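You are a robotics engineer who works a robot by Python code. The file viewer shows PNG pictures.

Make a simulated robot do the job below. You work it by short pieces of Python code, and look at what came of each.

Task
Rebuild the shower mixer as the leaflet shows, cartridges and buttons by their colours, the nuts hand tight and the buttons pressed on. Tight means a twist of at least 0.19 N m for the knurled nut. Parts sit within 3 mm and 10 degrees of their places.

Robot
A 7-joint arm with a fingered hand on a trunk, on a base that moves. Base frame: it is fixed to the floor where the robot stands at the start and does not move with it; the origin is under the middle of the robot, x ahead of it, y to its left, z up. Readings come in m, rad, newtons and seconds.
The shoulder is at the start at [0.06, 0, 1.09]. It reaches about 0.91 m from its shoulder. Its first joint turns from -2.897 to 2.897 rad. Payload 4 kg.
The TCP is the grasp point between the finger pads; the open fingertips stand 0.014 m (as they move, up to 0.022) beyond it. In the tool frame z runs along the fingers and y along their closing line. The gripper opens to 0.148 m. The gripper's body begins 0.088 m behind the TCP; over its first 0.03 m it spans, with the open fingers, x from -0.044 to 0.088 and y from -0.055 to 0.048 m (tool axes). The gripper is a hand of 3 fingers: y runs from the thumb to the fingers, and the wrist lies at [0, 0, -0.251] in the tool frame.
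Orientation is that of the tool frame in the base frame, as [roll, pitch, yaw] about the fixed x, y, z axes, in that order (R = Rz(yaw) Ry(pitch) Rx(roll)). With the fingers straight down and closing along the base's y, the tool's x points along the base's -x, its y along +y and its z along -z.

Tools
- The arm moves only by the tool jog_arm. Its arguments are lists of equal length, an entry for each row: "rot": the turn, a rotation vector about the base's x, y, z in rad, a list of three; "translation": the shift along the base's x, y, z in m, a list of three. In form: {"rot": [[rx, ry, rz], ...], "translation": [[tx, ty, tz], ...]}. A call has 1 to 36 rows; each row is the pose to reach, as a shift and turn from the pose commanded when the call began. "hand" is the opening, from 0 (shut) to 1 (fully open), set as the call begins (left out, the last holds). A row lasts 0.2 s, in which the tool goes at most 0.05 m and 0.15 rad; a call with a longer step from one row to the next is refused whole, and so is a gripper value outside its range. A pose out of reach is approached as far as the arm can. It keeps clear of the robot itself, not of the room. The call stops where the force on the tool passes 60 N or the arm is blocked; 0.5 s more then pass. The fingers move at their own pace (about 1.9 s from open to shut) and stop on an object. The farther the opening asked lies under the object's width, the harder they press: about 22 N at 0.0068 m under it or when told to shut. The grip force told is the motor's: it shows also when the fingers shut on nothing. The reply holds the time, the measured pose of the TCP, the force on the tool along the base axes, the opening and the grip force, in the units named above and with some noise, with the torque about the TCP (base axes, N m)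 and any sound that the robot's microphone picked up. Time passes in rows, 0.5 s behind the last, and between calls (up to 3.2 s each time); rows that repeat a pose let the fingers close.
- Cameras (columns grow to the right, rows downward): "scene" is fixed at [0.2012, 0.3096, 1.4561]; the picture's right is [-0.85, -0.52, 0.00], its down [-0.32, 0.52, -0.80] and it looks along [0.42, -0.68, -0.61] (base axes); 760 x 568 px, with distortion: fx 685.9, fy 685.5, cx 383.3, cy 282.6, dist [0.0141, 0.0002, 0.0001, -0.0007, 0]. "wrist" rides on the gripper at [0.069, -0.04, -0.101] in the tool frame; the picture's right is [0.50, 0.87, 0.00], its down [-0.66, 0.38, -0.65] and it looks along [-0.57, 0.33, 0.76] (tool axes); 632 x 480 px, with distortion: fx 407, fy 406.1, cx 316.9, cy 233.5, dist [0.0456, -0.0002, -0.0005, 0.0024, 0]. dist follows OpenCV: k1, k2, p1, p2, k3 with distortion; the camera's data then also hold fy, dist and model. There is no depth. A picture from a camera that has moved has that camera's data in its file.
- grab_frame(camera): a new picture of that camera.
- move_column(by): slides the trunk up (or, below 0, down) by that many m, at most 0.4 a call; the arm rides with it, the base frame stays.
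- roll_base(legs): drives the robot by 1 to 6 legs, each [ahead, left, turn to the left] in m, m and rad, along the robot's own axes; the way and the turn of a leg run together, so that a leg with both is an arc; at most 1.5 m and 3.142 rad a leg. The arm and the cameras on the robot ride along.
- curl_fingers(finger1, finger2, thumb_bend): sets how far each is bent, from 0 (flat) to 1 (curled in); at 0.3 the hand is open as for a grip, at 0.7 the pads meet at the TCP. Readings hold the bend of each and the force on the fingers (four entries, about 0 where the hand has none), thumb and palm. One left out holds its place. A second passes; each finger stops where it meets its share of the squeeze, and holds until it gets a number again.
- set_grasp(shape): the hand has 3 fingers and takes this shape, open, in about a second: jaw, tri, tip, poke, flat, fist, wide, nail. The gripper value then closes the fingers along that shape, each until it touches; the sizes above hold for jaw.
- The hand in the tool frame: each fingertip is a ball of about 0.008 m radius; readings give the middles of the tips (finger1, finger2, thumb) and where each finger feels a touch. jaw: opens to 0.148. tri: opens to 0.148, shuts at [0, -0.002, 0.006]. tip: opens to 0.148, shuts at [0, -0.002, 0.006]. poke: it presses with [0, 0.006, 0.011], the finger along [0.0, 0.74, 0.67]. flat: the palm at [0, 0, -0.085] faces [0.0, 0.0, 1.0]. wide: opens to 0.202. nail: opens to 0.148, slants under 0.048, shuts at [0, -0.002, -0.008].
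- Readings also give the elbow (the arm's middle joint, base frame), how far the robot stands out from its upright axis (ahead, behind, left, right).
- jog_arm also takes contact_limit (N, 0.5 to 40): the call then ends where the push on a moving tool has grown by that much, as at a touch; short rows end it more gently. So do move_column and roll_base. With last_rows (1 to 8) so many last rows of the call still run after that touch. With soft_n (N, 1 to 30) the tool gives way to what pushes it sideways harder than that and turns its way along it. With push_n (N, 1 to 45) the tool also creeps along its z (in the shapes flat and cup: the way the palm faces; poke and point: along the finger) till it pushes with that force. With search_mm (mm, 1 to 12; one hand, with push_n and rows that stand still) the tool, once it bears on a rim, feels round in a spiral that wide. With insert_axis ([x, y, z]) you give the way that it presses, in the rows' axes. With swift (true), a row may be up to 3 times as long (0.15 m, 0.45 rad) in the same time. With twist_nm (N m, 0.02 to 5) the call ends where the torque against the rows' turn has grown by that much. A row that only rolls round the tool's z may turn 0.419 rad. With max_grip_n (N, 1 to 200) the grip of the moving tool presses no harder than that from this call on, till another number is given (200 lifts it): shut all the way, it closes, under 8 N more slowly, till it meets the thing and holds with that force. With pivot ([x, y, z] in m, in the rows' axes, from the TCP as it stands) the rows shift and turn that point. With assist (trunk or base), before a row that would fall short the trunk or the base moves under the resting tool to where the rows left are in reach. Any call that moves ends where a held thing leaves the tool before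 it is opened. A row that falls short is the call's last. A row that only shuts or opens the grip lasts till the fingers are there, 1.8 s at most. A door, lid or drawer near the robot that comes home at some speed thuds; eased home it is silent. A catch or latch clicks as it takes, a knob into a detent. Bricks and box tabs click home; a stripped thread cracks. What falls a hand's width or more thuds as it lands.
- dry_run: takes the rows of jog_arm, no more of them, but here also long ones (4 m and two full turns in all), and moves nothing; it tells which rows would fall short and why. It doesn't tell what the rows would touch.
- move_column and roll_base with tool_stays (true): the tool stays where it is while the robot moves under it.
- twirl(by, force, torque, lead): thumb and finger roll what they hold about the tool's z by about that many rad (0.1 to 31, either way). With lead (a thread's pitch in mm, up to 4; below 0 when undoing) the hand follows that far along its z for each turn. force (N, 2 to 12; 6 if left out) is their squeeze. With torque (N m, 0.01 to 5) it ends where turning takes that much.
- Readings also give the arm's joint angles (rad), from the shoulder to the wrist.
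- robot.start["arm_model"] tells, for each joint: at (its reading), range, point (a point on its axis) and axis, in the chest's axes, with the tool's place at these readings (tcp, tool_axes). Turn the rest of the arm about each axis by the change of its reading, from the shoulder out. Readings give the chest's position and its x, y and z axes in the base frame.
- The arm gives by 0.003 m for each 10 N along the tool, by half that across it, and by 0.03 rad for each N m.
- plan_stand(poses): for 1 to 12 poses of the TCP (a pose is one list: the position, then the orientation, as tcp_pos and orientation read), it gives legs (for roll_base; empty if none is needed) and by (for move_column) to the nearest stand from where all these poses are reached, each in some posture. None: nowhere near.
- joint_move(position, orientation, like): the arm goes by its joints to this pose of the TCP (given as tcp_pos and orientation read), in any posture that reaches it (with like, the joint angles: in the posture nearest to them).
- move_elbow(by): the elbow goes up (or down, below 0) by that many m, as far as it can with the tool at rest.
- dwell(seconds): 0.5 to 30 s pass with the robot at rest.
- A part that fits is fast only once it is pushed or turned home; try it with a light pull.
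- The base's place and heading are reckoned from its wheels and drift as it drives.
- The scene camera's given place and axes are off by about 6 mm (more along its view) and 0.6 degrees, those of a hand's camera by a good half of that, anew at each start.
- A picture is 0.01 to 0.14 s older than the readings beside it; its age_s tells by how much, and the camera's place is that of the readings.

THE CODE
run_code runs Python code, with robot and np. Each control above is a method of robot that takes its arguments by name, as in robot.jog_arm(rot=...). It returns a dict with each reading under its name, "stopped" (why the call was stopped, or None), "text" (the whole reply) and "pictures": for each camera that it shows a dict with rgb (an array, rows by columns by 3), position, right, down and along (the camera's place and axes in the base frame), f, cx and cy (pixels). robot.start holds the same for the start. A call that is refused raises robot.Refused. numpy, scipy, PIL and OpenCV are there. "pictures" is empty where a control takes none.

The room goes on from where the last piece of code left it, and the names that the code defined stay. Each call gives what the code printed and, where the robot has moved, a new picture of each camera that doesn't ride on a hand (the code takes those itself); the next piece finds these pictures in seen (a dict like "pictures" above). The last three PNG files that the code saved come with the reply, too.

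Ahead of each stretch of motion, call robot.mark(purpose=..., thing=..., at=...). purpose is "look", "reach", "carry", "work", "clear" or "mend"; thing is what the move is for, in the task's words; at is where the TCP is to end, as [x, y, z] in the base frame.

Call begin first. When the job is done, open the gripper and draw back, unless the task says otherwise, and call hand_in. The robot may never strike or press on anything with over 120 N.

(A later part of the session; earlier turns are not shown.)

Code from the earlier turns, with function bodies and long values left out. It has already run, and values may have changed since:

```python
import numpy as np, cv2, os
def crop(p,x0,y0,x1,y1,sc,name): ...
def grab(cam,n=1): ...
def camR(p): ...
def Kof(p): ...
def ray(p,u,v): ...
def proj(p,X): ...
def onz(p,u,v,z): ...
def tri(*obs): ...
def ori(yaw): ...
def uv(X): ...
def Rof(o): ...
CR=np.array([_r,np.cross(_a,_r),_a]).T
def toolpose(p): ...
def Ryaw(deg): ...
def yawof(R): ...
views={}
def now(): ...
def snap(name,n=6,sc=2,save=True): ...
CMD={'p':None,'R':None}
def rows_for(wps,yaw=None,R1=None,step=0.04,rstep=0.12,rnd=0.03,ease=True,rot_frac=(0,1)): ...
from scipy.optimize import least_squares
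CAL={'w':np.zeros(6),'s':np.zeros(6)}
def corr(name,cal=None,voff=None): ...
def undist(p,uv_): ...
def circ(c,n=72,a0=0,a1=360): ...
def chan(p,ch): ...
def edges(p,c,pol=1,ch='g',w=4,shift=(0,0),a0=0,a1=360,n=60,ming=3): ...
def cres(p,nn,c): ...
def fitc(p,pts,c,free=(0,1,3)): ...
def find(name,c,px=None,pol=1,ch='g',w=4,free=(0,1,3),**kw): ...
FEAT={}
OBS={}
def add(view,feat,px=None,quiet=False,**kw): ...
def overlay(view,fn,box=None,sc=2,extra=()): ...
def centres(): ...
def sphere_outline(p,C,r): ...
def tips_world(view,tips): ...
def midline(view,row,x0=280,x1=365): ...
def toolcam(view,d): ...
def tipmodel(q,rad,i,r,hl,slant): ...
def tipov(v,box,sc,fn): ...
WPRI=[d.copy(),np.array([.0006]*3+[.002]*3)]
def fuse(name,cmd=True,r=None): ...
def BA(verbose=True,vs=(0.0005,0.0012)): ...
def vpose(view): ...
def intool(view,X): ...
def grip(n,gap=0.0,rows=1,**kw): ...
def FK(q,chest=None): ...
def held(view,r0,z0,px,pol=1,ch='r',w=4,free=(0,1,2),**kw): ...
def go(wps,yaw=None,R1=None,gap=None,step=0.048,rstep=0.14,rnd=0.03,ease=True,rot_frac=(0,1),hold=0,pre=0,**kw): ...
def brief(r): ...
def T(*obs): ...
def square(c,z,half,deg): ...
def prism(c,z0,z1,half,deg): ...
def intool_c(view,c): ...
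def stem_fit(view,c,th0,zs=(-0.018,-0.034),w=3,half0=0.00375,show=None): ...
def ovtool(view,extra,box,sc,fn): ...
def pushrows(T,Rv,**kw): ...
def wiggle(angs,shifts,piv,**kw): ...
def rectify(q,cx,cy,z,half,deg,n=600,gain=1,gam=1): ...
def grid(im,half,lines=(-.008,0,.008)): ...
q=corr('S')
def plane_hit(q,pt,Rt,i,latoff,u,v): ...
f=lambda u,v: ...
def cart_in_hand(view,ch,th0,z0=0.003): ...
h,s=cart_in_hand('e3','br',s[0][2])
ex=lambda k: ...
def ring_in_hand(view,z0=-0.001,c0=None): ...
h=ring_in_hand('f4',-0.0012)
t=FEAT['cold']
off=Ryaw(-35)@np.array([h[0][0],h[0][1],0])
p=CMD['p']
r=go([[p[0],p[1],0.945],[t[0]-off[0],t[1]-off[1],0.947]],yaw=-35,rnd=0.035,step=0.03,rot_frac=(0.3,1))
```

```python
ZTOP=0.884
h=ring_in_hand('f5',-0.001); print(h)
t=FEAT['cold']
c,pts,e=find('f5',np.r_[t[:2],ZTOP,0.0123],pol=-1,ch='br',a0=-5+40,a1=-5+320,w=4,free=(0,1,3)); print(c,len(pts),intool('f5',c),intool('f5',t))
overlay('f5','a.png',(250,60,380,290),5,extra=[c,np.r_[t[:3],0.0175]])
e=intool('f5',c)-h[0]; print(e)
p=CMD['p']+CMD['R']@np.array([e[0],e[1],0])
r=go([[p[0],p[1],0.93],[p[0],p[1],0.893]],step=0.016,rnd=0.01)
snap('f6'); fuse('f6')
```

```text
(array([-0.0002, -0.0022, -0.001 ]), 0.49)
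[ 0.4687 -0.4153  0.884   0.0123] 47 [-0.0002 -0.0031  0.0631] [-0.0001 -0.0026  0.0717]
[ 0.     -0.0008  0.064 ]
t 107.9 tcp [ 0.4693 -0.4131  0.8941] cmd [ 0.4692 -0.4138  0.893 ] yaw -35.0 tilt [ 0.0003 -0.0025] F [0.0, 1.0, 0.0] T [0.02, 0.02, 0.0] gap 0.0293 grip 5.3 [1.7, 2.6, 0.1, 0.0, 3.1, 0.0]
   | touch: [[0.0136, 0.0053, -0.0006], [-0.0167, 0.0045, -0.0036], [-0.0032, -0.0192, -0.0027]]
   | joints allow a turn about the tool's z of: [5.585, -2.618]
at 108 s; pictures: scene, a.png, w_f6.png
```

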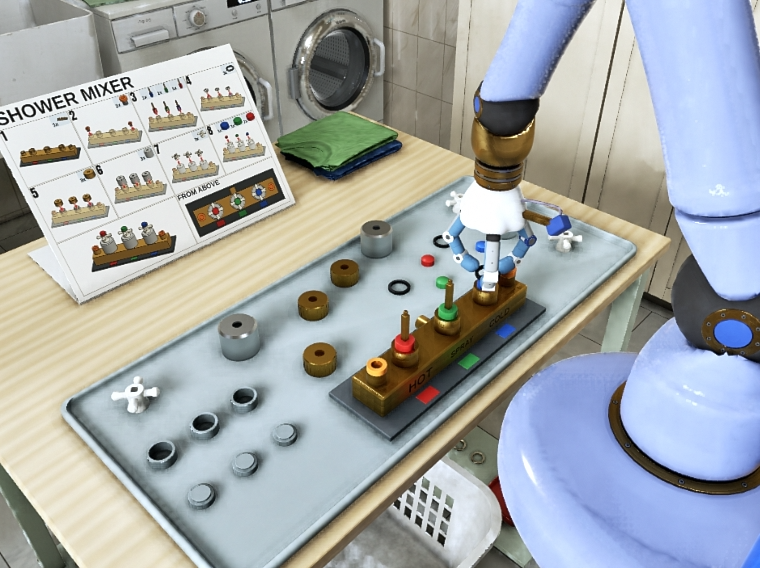

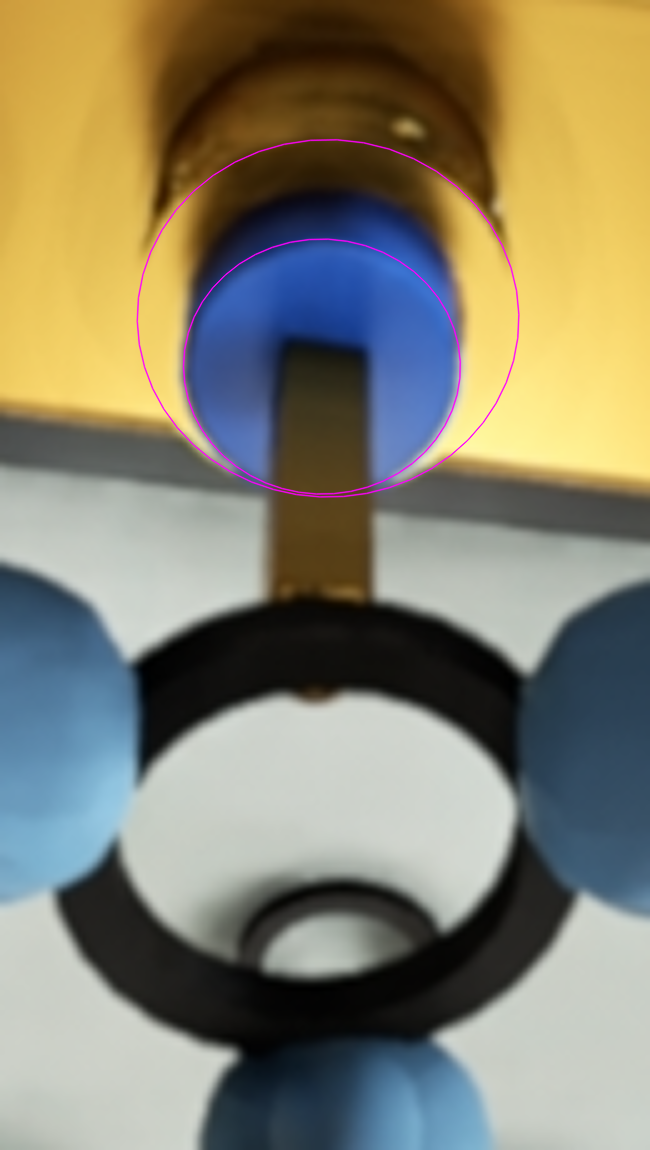

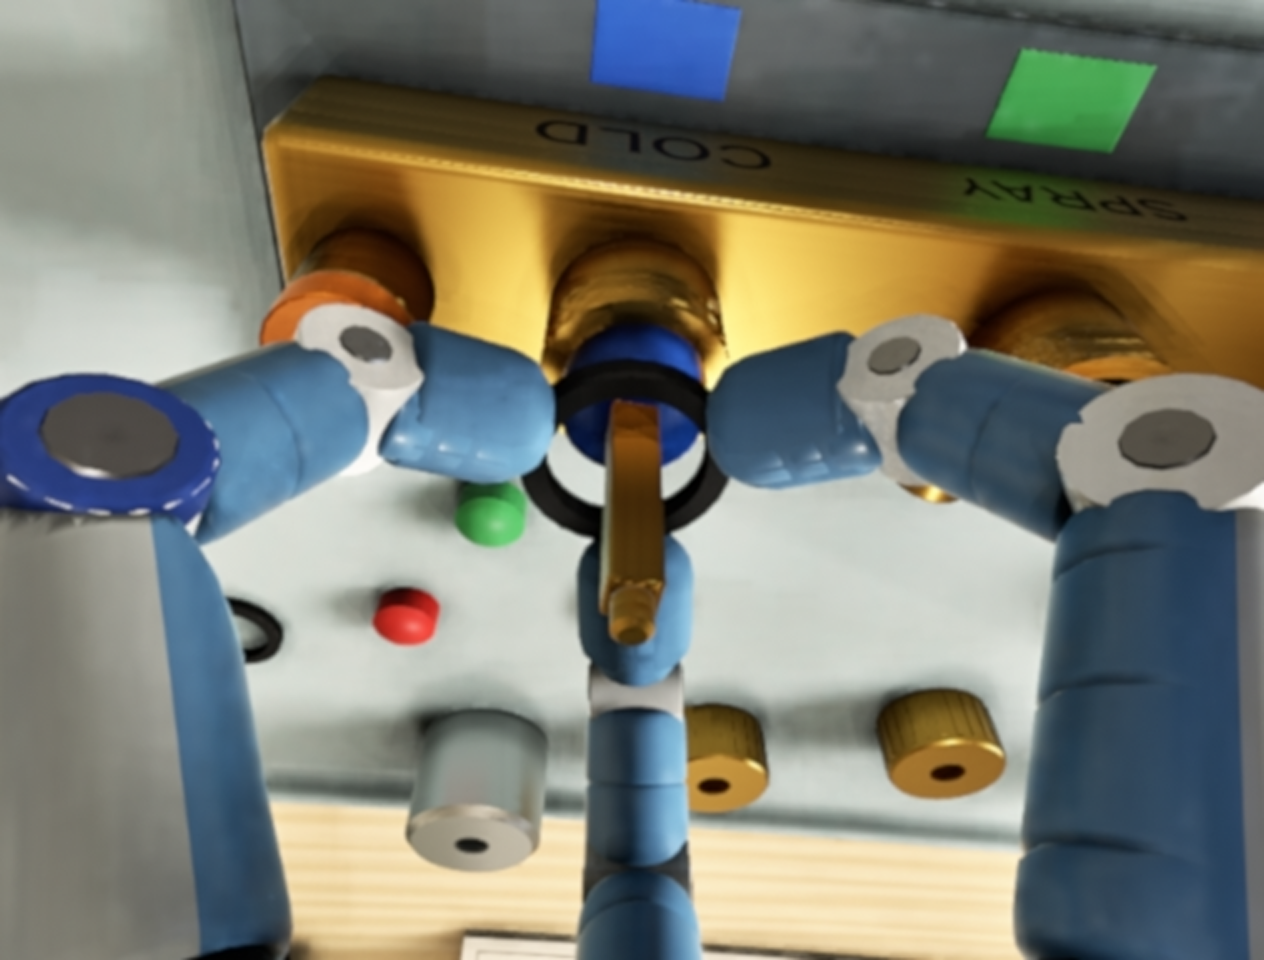

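```python
def ring_in_hand(view,z0=-0.001,c0=None,stem=False):
    q=toolcam(view,CAL['w']); c=np.array([0,-0.002,z0]) if c0 is None else np.array(c0[:3]); ri=0.013
    for w_ in (4,2.5,2):
        A=edges(q,np.r_[c[:2],c[2]-.002,ri],-1,'b',w_,a0=-30-65,a1=-30+65,n=30)
        B=np.vstack([edges(q,np.r_[c[:2],c[2]+.002,ri],-1,'b',w_,a0=a,a1=a+42,n=14) for a in (150-72,150+30)])
        Cc=edges(q,np.r_[c[:2],c[2]+.002,.0172],1,'b',w_,a0=-30-35,a1=-30+35,n=16)
        D=np.vstack([edges(q,np.r_[c[:2],c[2]-.002,.0172],1,'b',w_,a0=a,a1=a+36,n=12) for a in (150-72,150+36)])
        nA,nB,nC,nD=[undist(q,x) for x in (A,B,Cc,D)]
        f=lambda x:np.r_[cres(q,nA,np.r_[x[:2],x[2]-.002,ri]),cres(q,nB,np.r_[x[:2],x[2]+.002,ri]),cres(q,nC,np.r_[x[:2],x[2]+.002,.0172]),cres(q,nD,np.r_[x[:2],x[2]-.002,.0172]),(x[2]-z0)/0.0002]
        s=least_squares(f,c,loss='cauchy',f_scale=.7,x_scale=1e-3); c=s.x
    return c,round(float(np.sqrt(np.mean(np.clip(s.fun,-2,2)**2))),2)
h=ring_in_hand('f6',-0.001); print(h)
q=toolcam('f6',CAL['w']); zc=vpose('f6')[0][2]-ZTOP; c=np.array([0.0003,-0.0015,zc,0.0123])
for w_ in (4,2):
    A=np.vstack([edges(q,c,1,'r',w_,a0=a,a1=a+40,n=14) for a in (150-75,150+35)]); B=edges(q,c+[0,0,.0087,0],-1,'br',w_,a0=-30-50,a1=-30+50,n=20)
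    nA,nB=undist(q,A),undist(q,B)
    s=least_squares(lambda x:np.r_[cres(q,nA,np.r_[x,c[2:]]),cres(q,nB,np.r_[x,c[2]+.0087,c[3]])],c[:2],loss='cauchy',f_scale=.5,x_scale=1e-3); c[:2]=s.x
print(c,np.abs(s.fun).mean(),intool('f6',FEAT['cold']))
ovtool('f6',[c,c+[0,0,.0087,0],np.r_[h[0][:2],h[0][2]+.002,.013],np.r_[h[0][:2],h[0][2]-.002,.013],np.r_[h[0][:2],h[0][2]-.002,.0172]],(250,140,380,290),8,'a.png')
```

```text
Traceback (most recent call last):
  File "code53", line 13, in <module>
    h=ring_in_hand('f6',-0.001); print(h)
  File "code53", line 6, in ring_in_hand
    B=np.vstack([edges(q,np.r_[c[:2],c[2]+.002,ri],-1,'b',w_,a0=a,a1=a+42,n=14) for a in (150-72,150+30)])
ValueError: all the input array dimensions except for the concatenation axis must match exactly, but along dimension 1, the array at index 0 has size 2 and the array at index 1 has size 0
at 108 s; pictures: none, as the robot has not moved
```

```python
_edges=edges
def edges(*a,**k): return _edges(*a,**k).reshape(-1,2)
q=toolcam('f6',CAL['w']); zc=vpose('f6')[0][2]-ZTOP; c=np.array([0.0003,-0.0015,zc,0.0123])
for w_ in (4,2):
    A=np.vstack([edges(q,c,1,'r',w_,a0=a,a1=a+40,n=14) for a in (150-75,150+35)]); B=edges(q,c+[0,0,.0087,0],-1,'br',w_,a0=-30-50,a1=-30+50,n=20)
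    nA,nB=undist(q,A),undist(q,B)
    s=least_squares(lambda x:np.r_[cres(q,nA,np.r_[x,c[2:]]),cres(q,nB,np.r_[x,c[2]+.0087,c[3]])],c[:2],loss='cauchy',f_scale=.5,x_scale=1e-3); c[:2]=s.x
print(c,np.abs(s.fun).mean(),intool('f6',FEAT['cold']))
h=np.array([-0.0003,-0.0025,-0.001])
ovtool('f6',[c,c+[0,0,.0087,0],np.r_[h[:2],h[2]+.002,.013],np.r_[h[:2],h[2]-.002,.013],np.r_[h[:2],h[2]-.002,.0172],np.r_[h[:2],h[2]+.002,.0172]],(250,140,380,290),8,'a.png')
```

```text
[ 0.0008 -0.0018  0.0097  0.0123] 0.45138619981625583 [-0.0005 -0.0014  0.0184]
at 108 s; pictures: a.png
```

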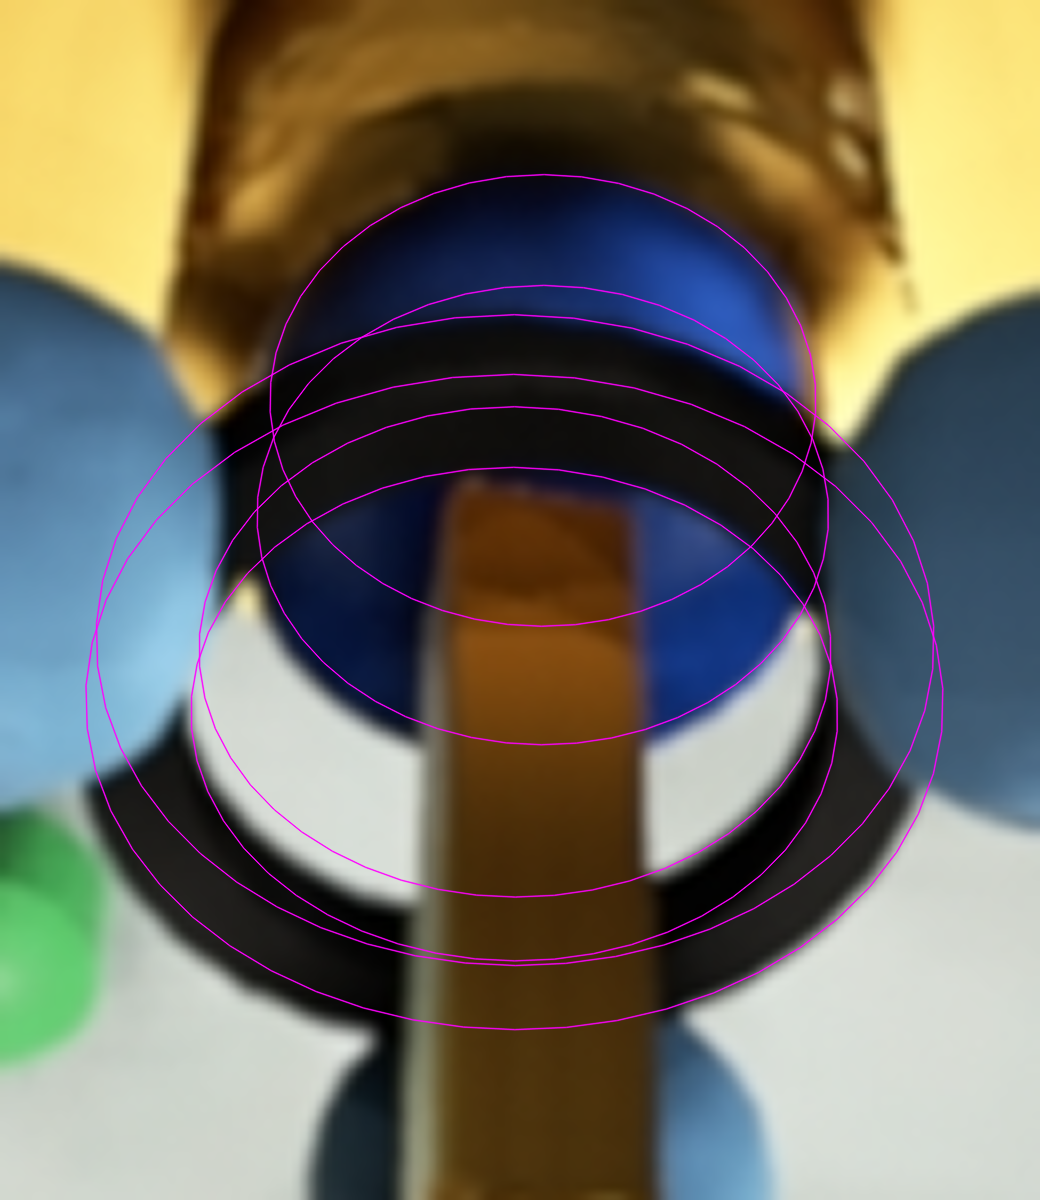

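```python
p=CMD['p']+CMD['R']@np.array([0.0009,0.0011,0])
r=go([[p[0],p[1],0.890],[p[0],p[1],0.878]],step=0.003,ease=False,rnd=0.001,contact_limit=2)
snap('f7'); fuse('f7',False)
```

```text
t 109.3 tcp [ 0.469  -0.4125  0.8864] cmd [ 0.4691 -0.4124  0.8864] yaw -35.1 tilt [ 0.0004 -0.0023] F [-0.6, -0.7, 0.3] T [-0.02, -0.01, 0.02] gap 0.0296 grip 4.8 [2.1, 2.7, 0.0, 0.1, 3.3, 0.0]
   | touch: [[0.0146, 0.0056, -0.0009], [-0.0167, 0.0037, -0.0028], [-0.0031, -0.019, -0.0035]]
   | joints allow a turn about the tool's z of: [5.585, -2.618]
   | stopped in row 5: the force on the tool changed by as much as was asked; the commanded pose now lies on the row's line, as far along as the tool got
at 109 s; pictures: scene, w_f7.png
```

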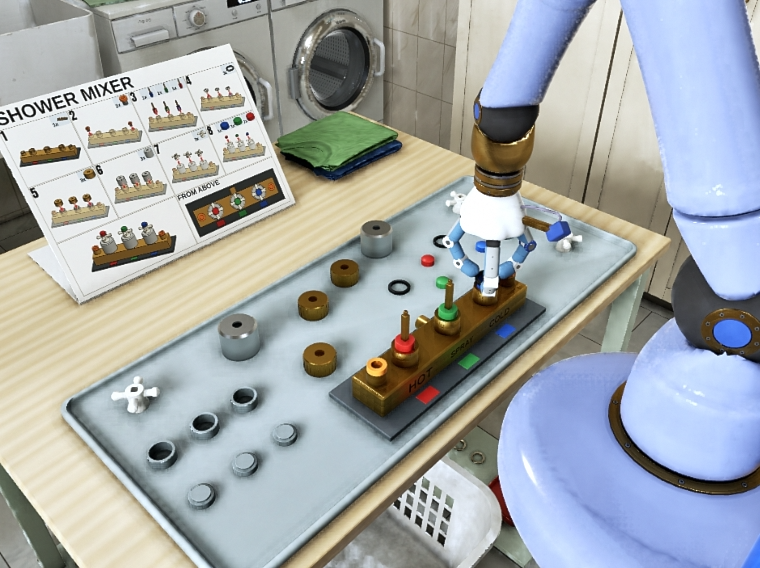

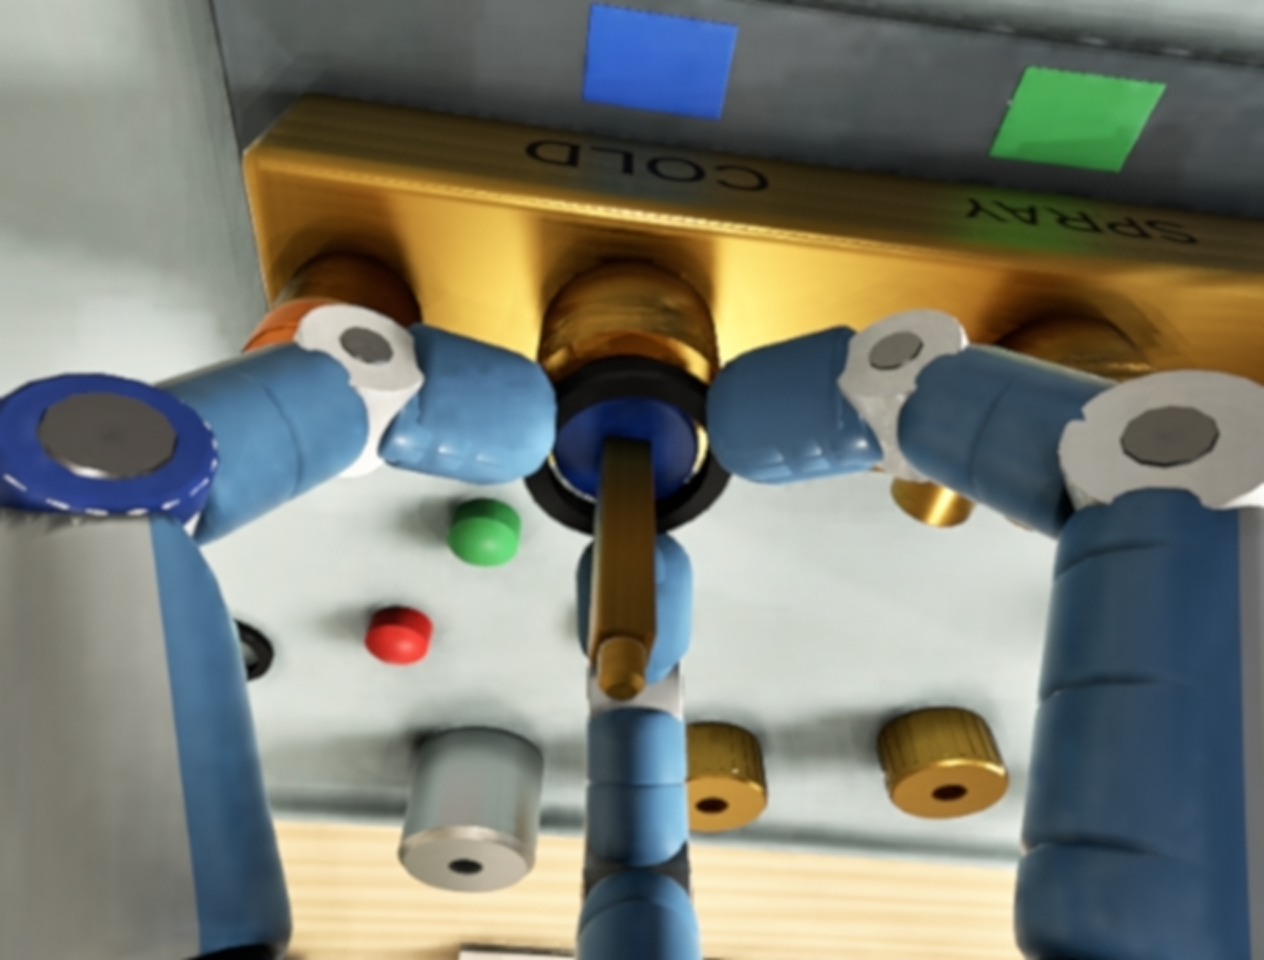

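```python
g=dict(views['f7']); g['rgb']=(np.clip(views['f7']['rgb']/255*1.6,0,1)**0.65*255).astype(np.uint8); views['f7g']=g
crop(g,250,160,380,280,9,'a.png')
zc=vpose('f7')[0][2]-ZTOP; print(zc)
c=np.array([-0.0006,-0.0028,zc,0.0123]); h=np.array([-0.0003,-0.003,-0.001])
ovtool('f7g',[c,np.r_[h[:2],h[2]+.002,.013],np.r_[h[:2],h[2]-.002,.013],np.r_[h[:2],h[2]-.002,.0172],np.r_[h[:2],h[2]+.002,.0172]],(250,160,380,280),9,'b.png')
Sy=grab('scene',8); crop(Sy,455,250,520,310,14,'c.png')
```

```text
0.0024387175312662324
at 109 s; pictures: a.png, b.png, c.png
```

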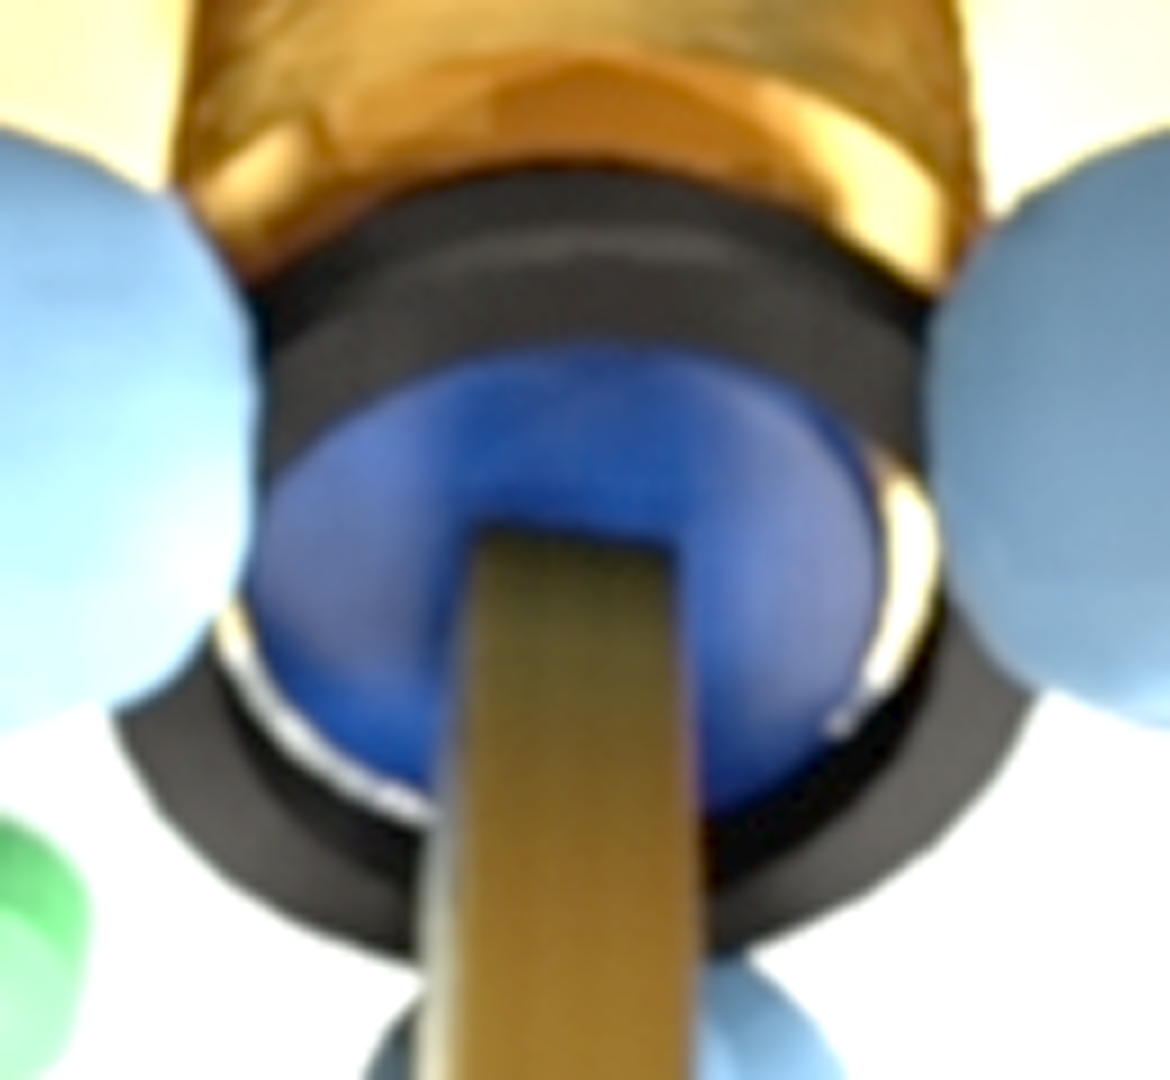

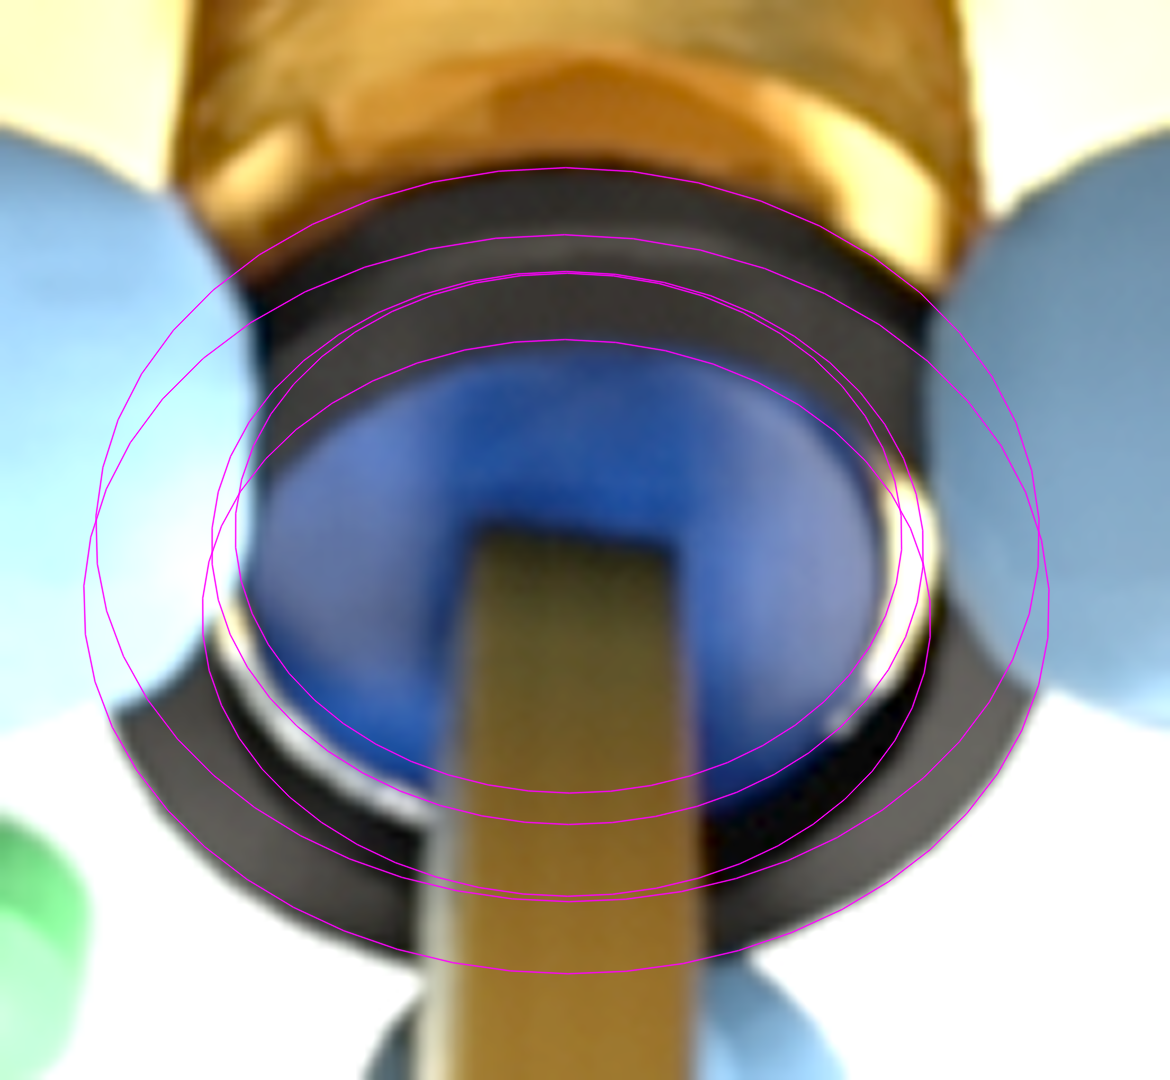

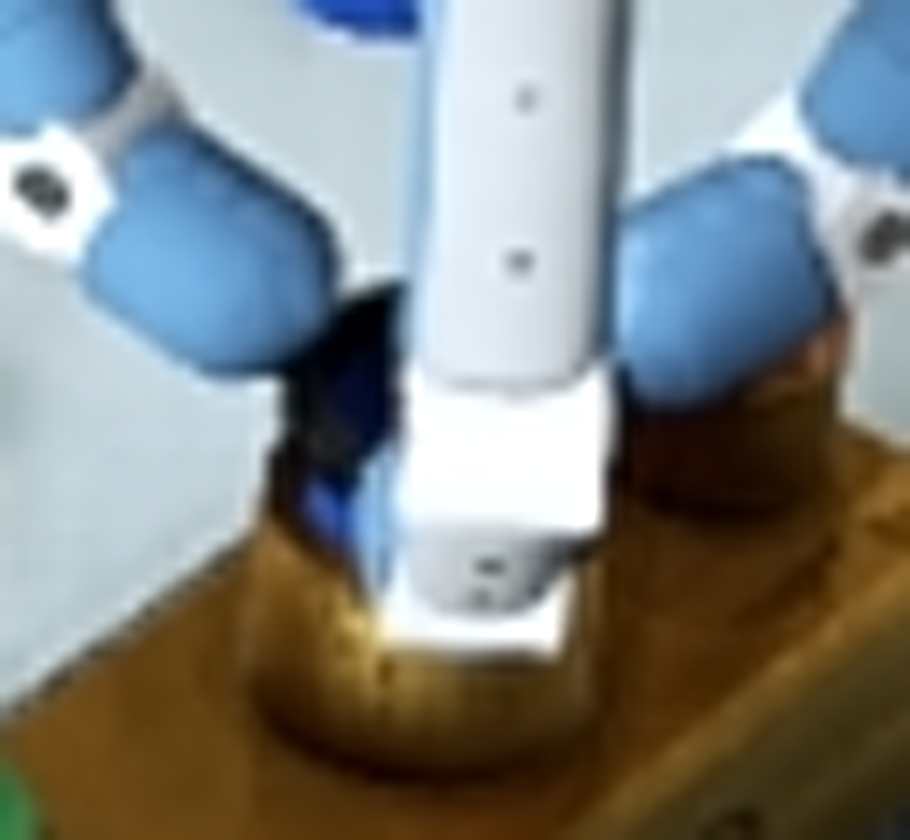

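```python
p=CMD['p']+CMD['R']@np.array([-0.0011,0.0004,0])
r=go([[p[0],p[1],0.8865],[p[0],p[1],0.878]],step=0.002,ease=False,rnd=0.0003,contact_limit=3)
snap('f8'); fuse('f8',False)
```

```text
t 110.7 tcp [ 0.4709 -0.4132  0.8771] cmd [ 0.4702 -0.4127  0.878 ] yaw -35.1 tilt [ 0.0016 -0.0013] F [-0.8, -0.5, 0.8] T [0.0, 0.01, 0.0] gap 0.0297 grip 5.2 [2.9, 2.7, 0.0, 0.0, 3.7, 0.0]
   | touch: [[0.015, 0.0066, -0.0025], [-0.0157, 0.0039, -0.0034], [-0.003, -0.0191, -0.003]]
   | joints allow a turn about the tool's z of: [5.585, -2.618]
at 111 s; pictures: scene, w_f8.png
```

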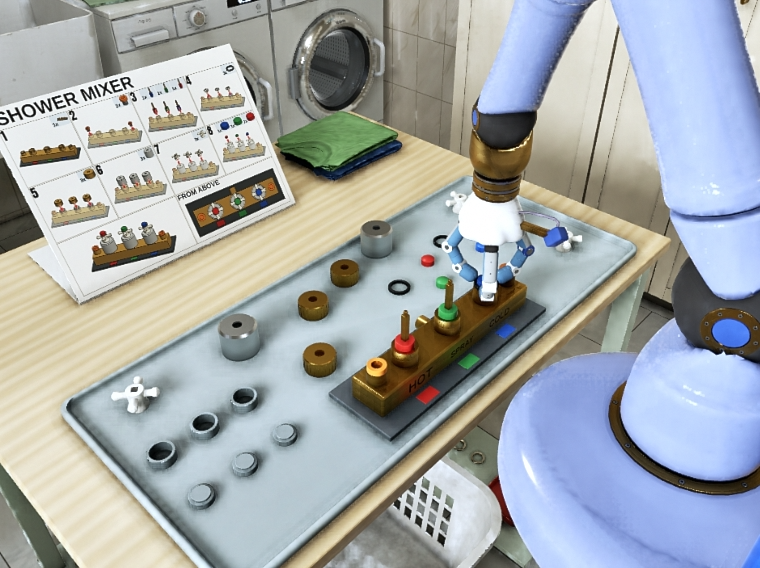

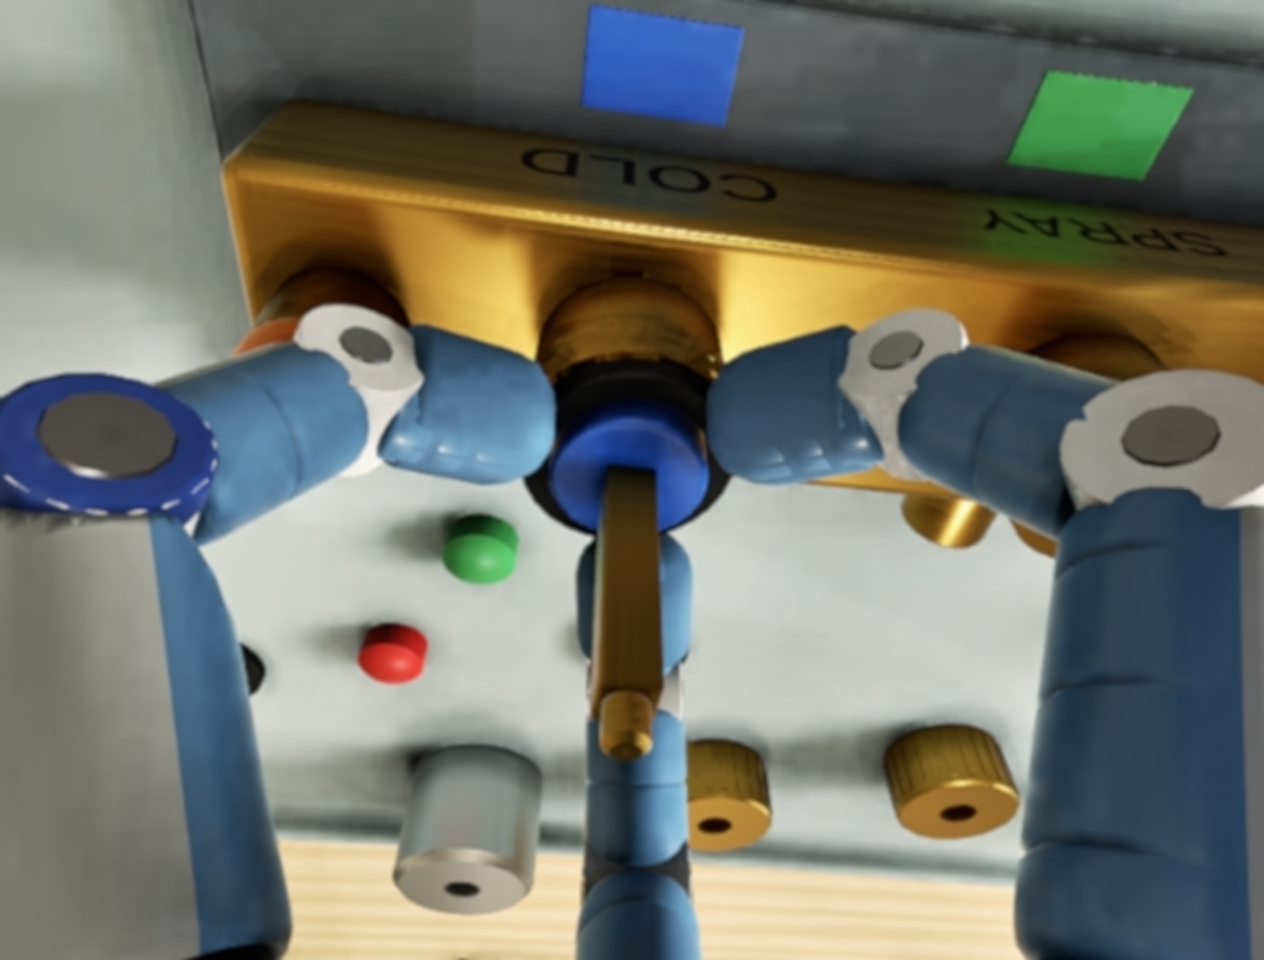

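```python
p=CMD['p']
robot.mark(purpose='clear',thing='black ring',at=[float(p[0]),float(p[1]),0.945])
r=go([[p[0],p[1],0.945]],gap=0.045,pre=2,step=0.035)
snap('f9'); fuse('f9')
c=FEAT['ring3']
robot.mark(purpose='reach',thing='second black ring',at=[float(c[0]),float(c[1]),0.805])
r=go([[0.59,-0.55,0.93],[c[0],c[1],0.862]],yaw=-7,rnd=0.05,rot_frac=(0.15,0.85))
snap('g1'); fuse('g1')
add('g1','ring3',ch='r',w=5); BA(['ring3']); print(intool('g1',FEAT['ring3']))
```

```text
t 112.6 tcp [ 0.4697 -0.4114  0.9441] cmd [ 0.4702 -0.4127  0.945 ] yaw -35.0 tilt [ 0.0002 -0.0054] F [0.3, 0.1, -0.1] T [0.02, 0.01, 0.01] gap 0.047 grip 0.1 [0.0, 0.0, 0.0, 0.0, 0.0, 0.1]
   | joints allow a turn about the tool's z of: [5.585, -1.396]
t 114.6 tcp [ 0.6115 -0.5745  0.8599] cmd [ 0.6126 -0.575   0.862 ] yaw -6.7 tilt [ 0.0045 -0.0001] F [-0.6, -0.2, -0.1] T [0.01, -0.03, 0.04] gap 0.047 grip 0.1 [0.0, 0.0, 0.0, 0.0, 0.0, 0.0]
   | joints allow a turn about the tool's z of: [5.76, -1.396]
g1 ring3 [ 0.6122 -0.5748  0.8076  0.018 ] 49 rms 0.60
cost 16.6 342 w [-0.0015 -0.003  -0.0054  0.0027  0.0012 -0.0034] +- [0.0004 0.0004 0.0004 0.001  0.001  0.0011]
d3 rms 0.01 [ 0.      0.0001  0.      0.0001 -0.0001  0.    ] []
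e3 rms 0.22 [-0.0001 -0.      0.0003  0.0004 -0.0009 -0.0001] []
f1 rms 0.17 [ 0. -0. -0. -0. -0. -0.] []
g1 rms 0.38 [ 0.0001 -0.      0.     -0.     -0.0001 -0.    ] []
ring3 [ 0.6124 -0.5749  0.8077] +- [0.0009 0.0006 0.0009] r 0.0180
[-0.0004 -0.0004  0.0529]
at 115 s; pictures: scene, w_f9.png, w_g1.png
```

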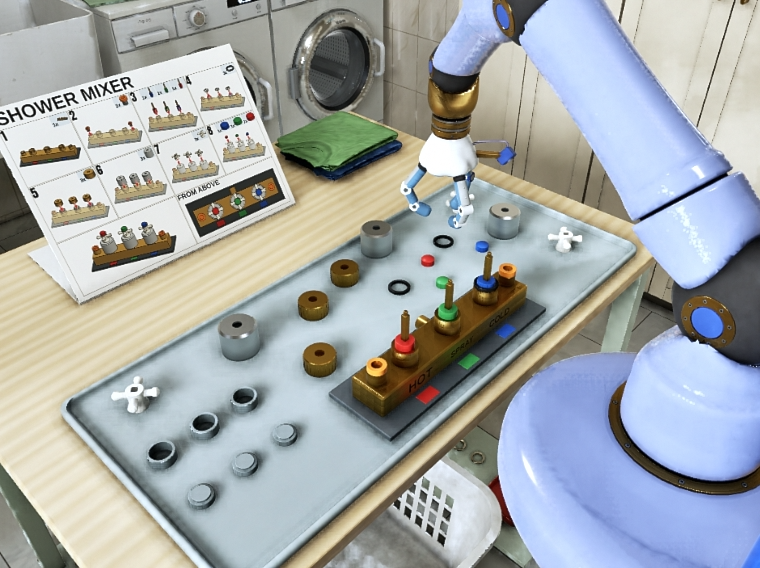

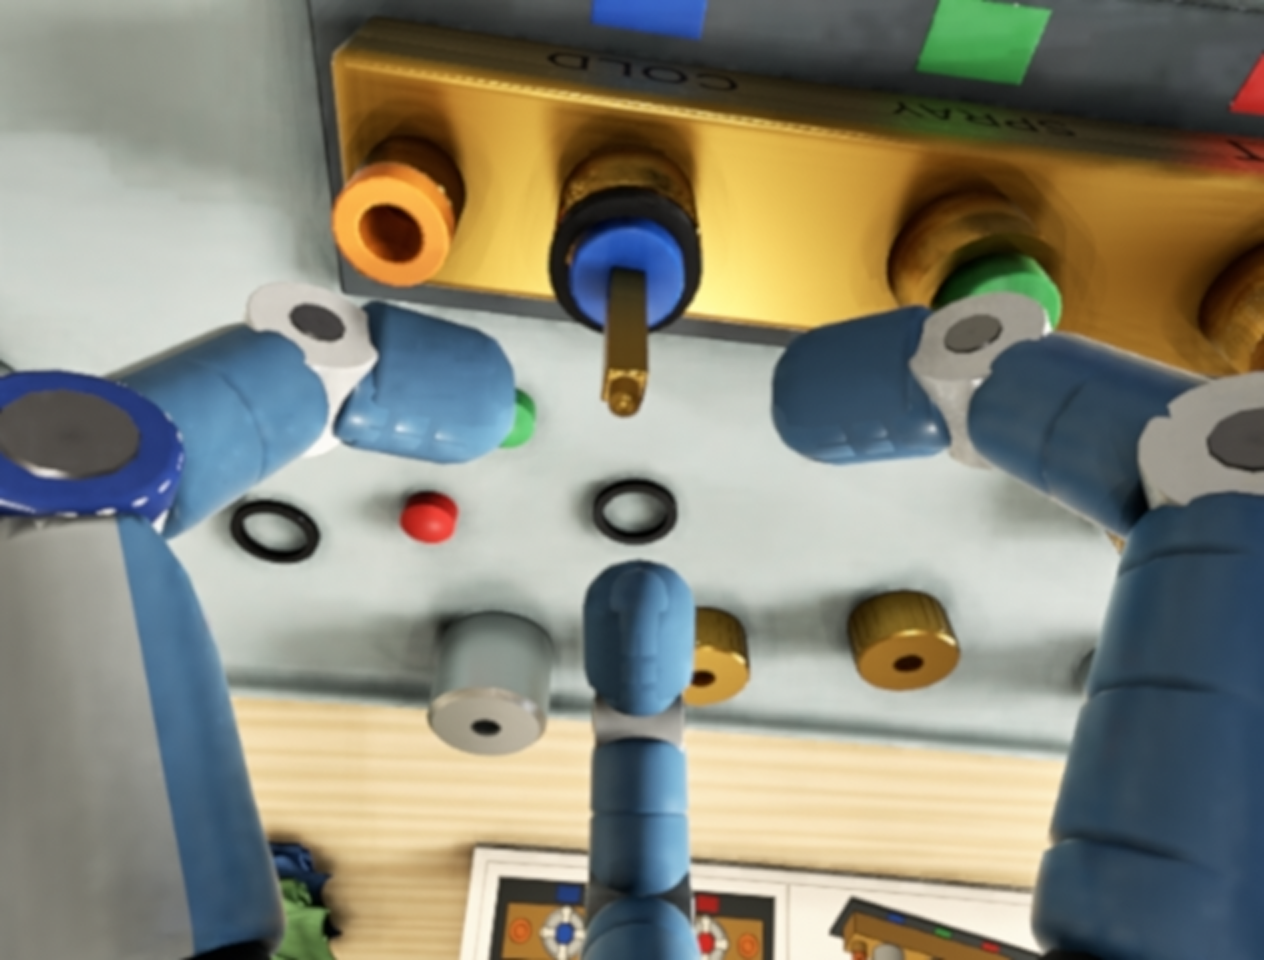

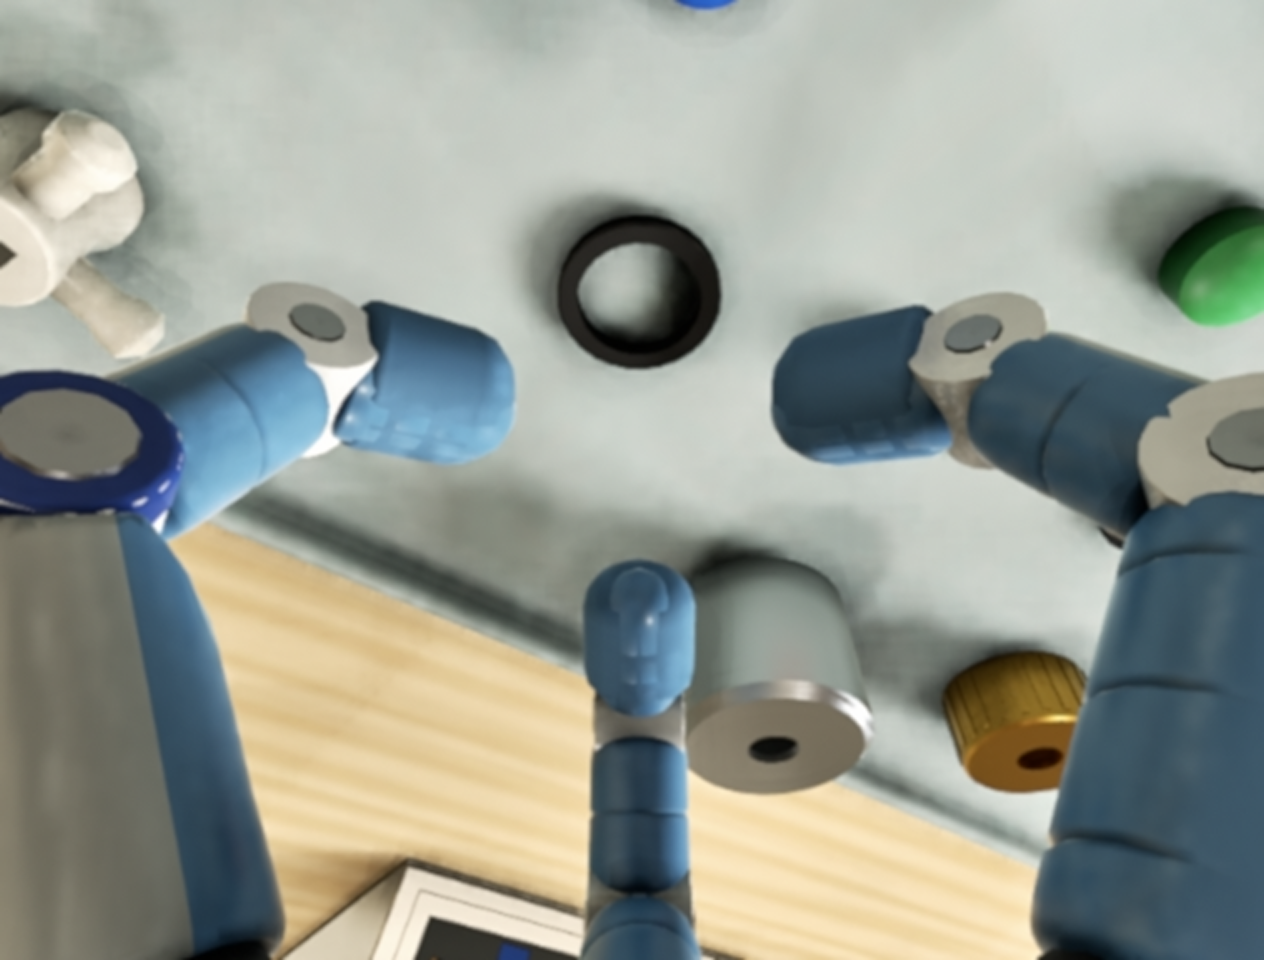

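```python
def ring_in_hand(view,z0=-0.001,c0=None):
    q=toolcam(view,CAL['w']); c=np.array([0,-0.0015,z0]) if c0 is None else np.array(c0[:3]); ri=0.0131
    for w_ in (6,3,2):
        A=edges(q,np.r_[c[:2],c[2]-.002,ri],-1,'g',w_,a0=-30-65,a1=-30+65,n=30)
        B=edges(q,np.r_[c[:2],c[2]+.002,ri],-1,'g',w_,a0=150-70,a1=150+70,n=30)
        Cc=edges(q,np.r_[c[:2],c[2]+.002,.0172],1,'g',w_,a0=-30-35,a1=-30+35,n=16)
        nA,nB,nC=undist(q,A),undist(q,B),undist(q,Cc)
        f=lambda x:np.r_[cres(q,nA,np.r_[x[:2],x[2]-.002,ri]),cres(q,nB,np.r_[x[:2],x[2]+.002,ri]),cres(q,nC,np.r_[x[:2],x[2]+.002,.0172]),(x[2]-z0)/0.0003]
        s=least_squares(f,c,loss='cauchy',f_scale=.7,x_scale=1e-3); c=s.x
    return c,round(float(np.sqrt(np.mean(np.clip(s.fun,-2,2)**2))),2)
def pick_ring(view,key,tag,t):
    e=intool(view,FEAT[key]); p=CMD['p']+CMD['R']@np.array([e[0]+0.0003,e[1]+0.0008,0])
    r=go([[p[0],p[1],0.813]],step=0.018)
    r=go([[p[0],p[1],0.800]],step=0.003,ease=False,contact_limit=2.5)
    assert CMD['p'][2]<0.8075
    r=pushrows([[0,0,0]]*5,[[0,0,0]]*5,hand=0.0,max_grip_n=5,push_n=3)
    assert 0.027<r['finger_gap']<0.035
    robot.mark(purpose='carry',thing='black ring',at=[float(t[0]),float(t[1]),0.878])
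    p=CMD['p']; r=go([[p[0],p[1],p[2]+0.032]],step=0.008,ease=False)
    snap(tag); fuse(tag); h=ring_in_hand(tag); print(h); return h
h=pick_ring('g1','ring3','g2',FEAT['spray'])
```

```text
t 115.7 tcp [ 0.6119 -0.5755  0.811 ] cmd [ 0.6128 -0.5746  0.813 ] yaw -6.6 tilt [ 0.0047 -0.0027] F [-0.7, -0.2, 0.0] T [0.04, -0.02, -0.01] gap 0.047 grip 0.1 [0.0, 0.0, 0.0, 0.0, 0.1, 0.0]
   | joints allow a turn about the tool's z of: [5.76, -1.571]
t 117.1 tcp [ 0.6125 -0.5751  0.8063] cmd [ 0.6128 -0.5746  0.8063] yaw -6.7 tilt [ 0.0027 -0.0027] F [0.9, 0.4, 2.2] T [0.0, -0.03, 0.0] gap 0.0468 grip 0.1 [0.4, 0.6, 0.1, 0.1, 0.0, 0.0]
   | touch: [[0.0244, 0.0109, -0.0004], [-0.0232, 0.0128, -0.0009], -]
   | joints allow a turn about the tool's z of: [5.76, -1.571]
   | stopped in row 4: the force on the tool changed by as much as was asked; the commanded pose now lies on the row's line, as far along as the tool got
t 119.0 tcp [ 0.6121 -0.5742  0.8052] cmd [ 0.6128 -0.5746  0.8044] yaw -6.7 tilt [ 0.0057 -0.0033] F [-0.3, -0.7, 2.7] T [-0.01, 0.0, -0.02] gap 0.0294 grip 5.1 [4.5, 4.1, 0.0, 0.0, 3.1, 0.1]
   | mean force: [-0.34, 0.32, 2.49]
   | touch: [[0.0153, 0.0083, -0.005], [-0.0133, 0.0094, -0.0045], [0.0035, -0.0182, -0.0038]]
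   | joints allow a turn about the tool's z of: [5.76, -1.571]
t 120.2 tcp [ 0.6136 -0.5739  0.8354] cmd [ 0.6128 -0.5746  0.8364] yaw -6.6 tilt [ 0.0039 -0.0028] F [0.5, 0.9, -0.2] T [0.03, 0.04, -0.01] gap 0.0293 grip 5.1 [3.0, 3.1, 0.0, 0.0, 2.8, 0.1]
   | touch: [[0.0152, 0.0063, -0.0045], [-0.0128, 0.0091, -0.0017], [0.0033, -0.0182, -0.0029]]
   | joints allow a turn about the tool's z of: [5.76, -1.571]
(array([-0.0026,  0.0009,  0.004 ]), 0.79)
at 120 s; pictures: scene, w_g2.png
```

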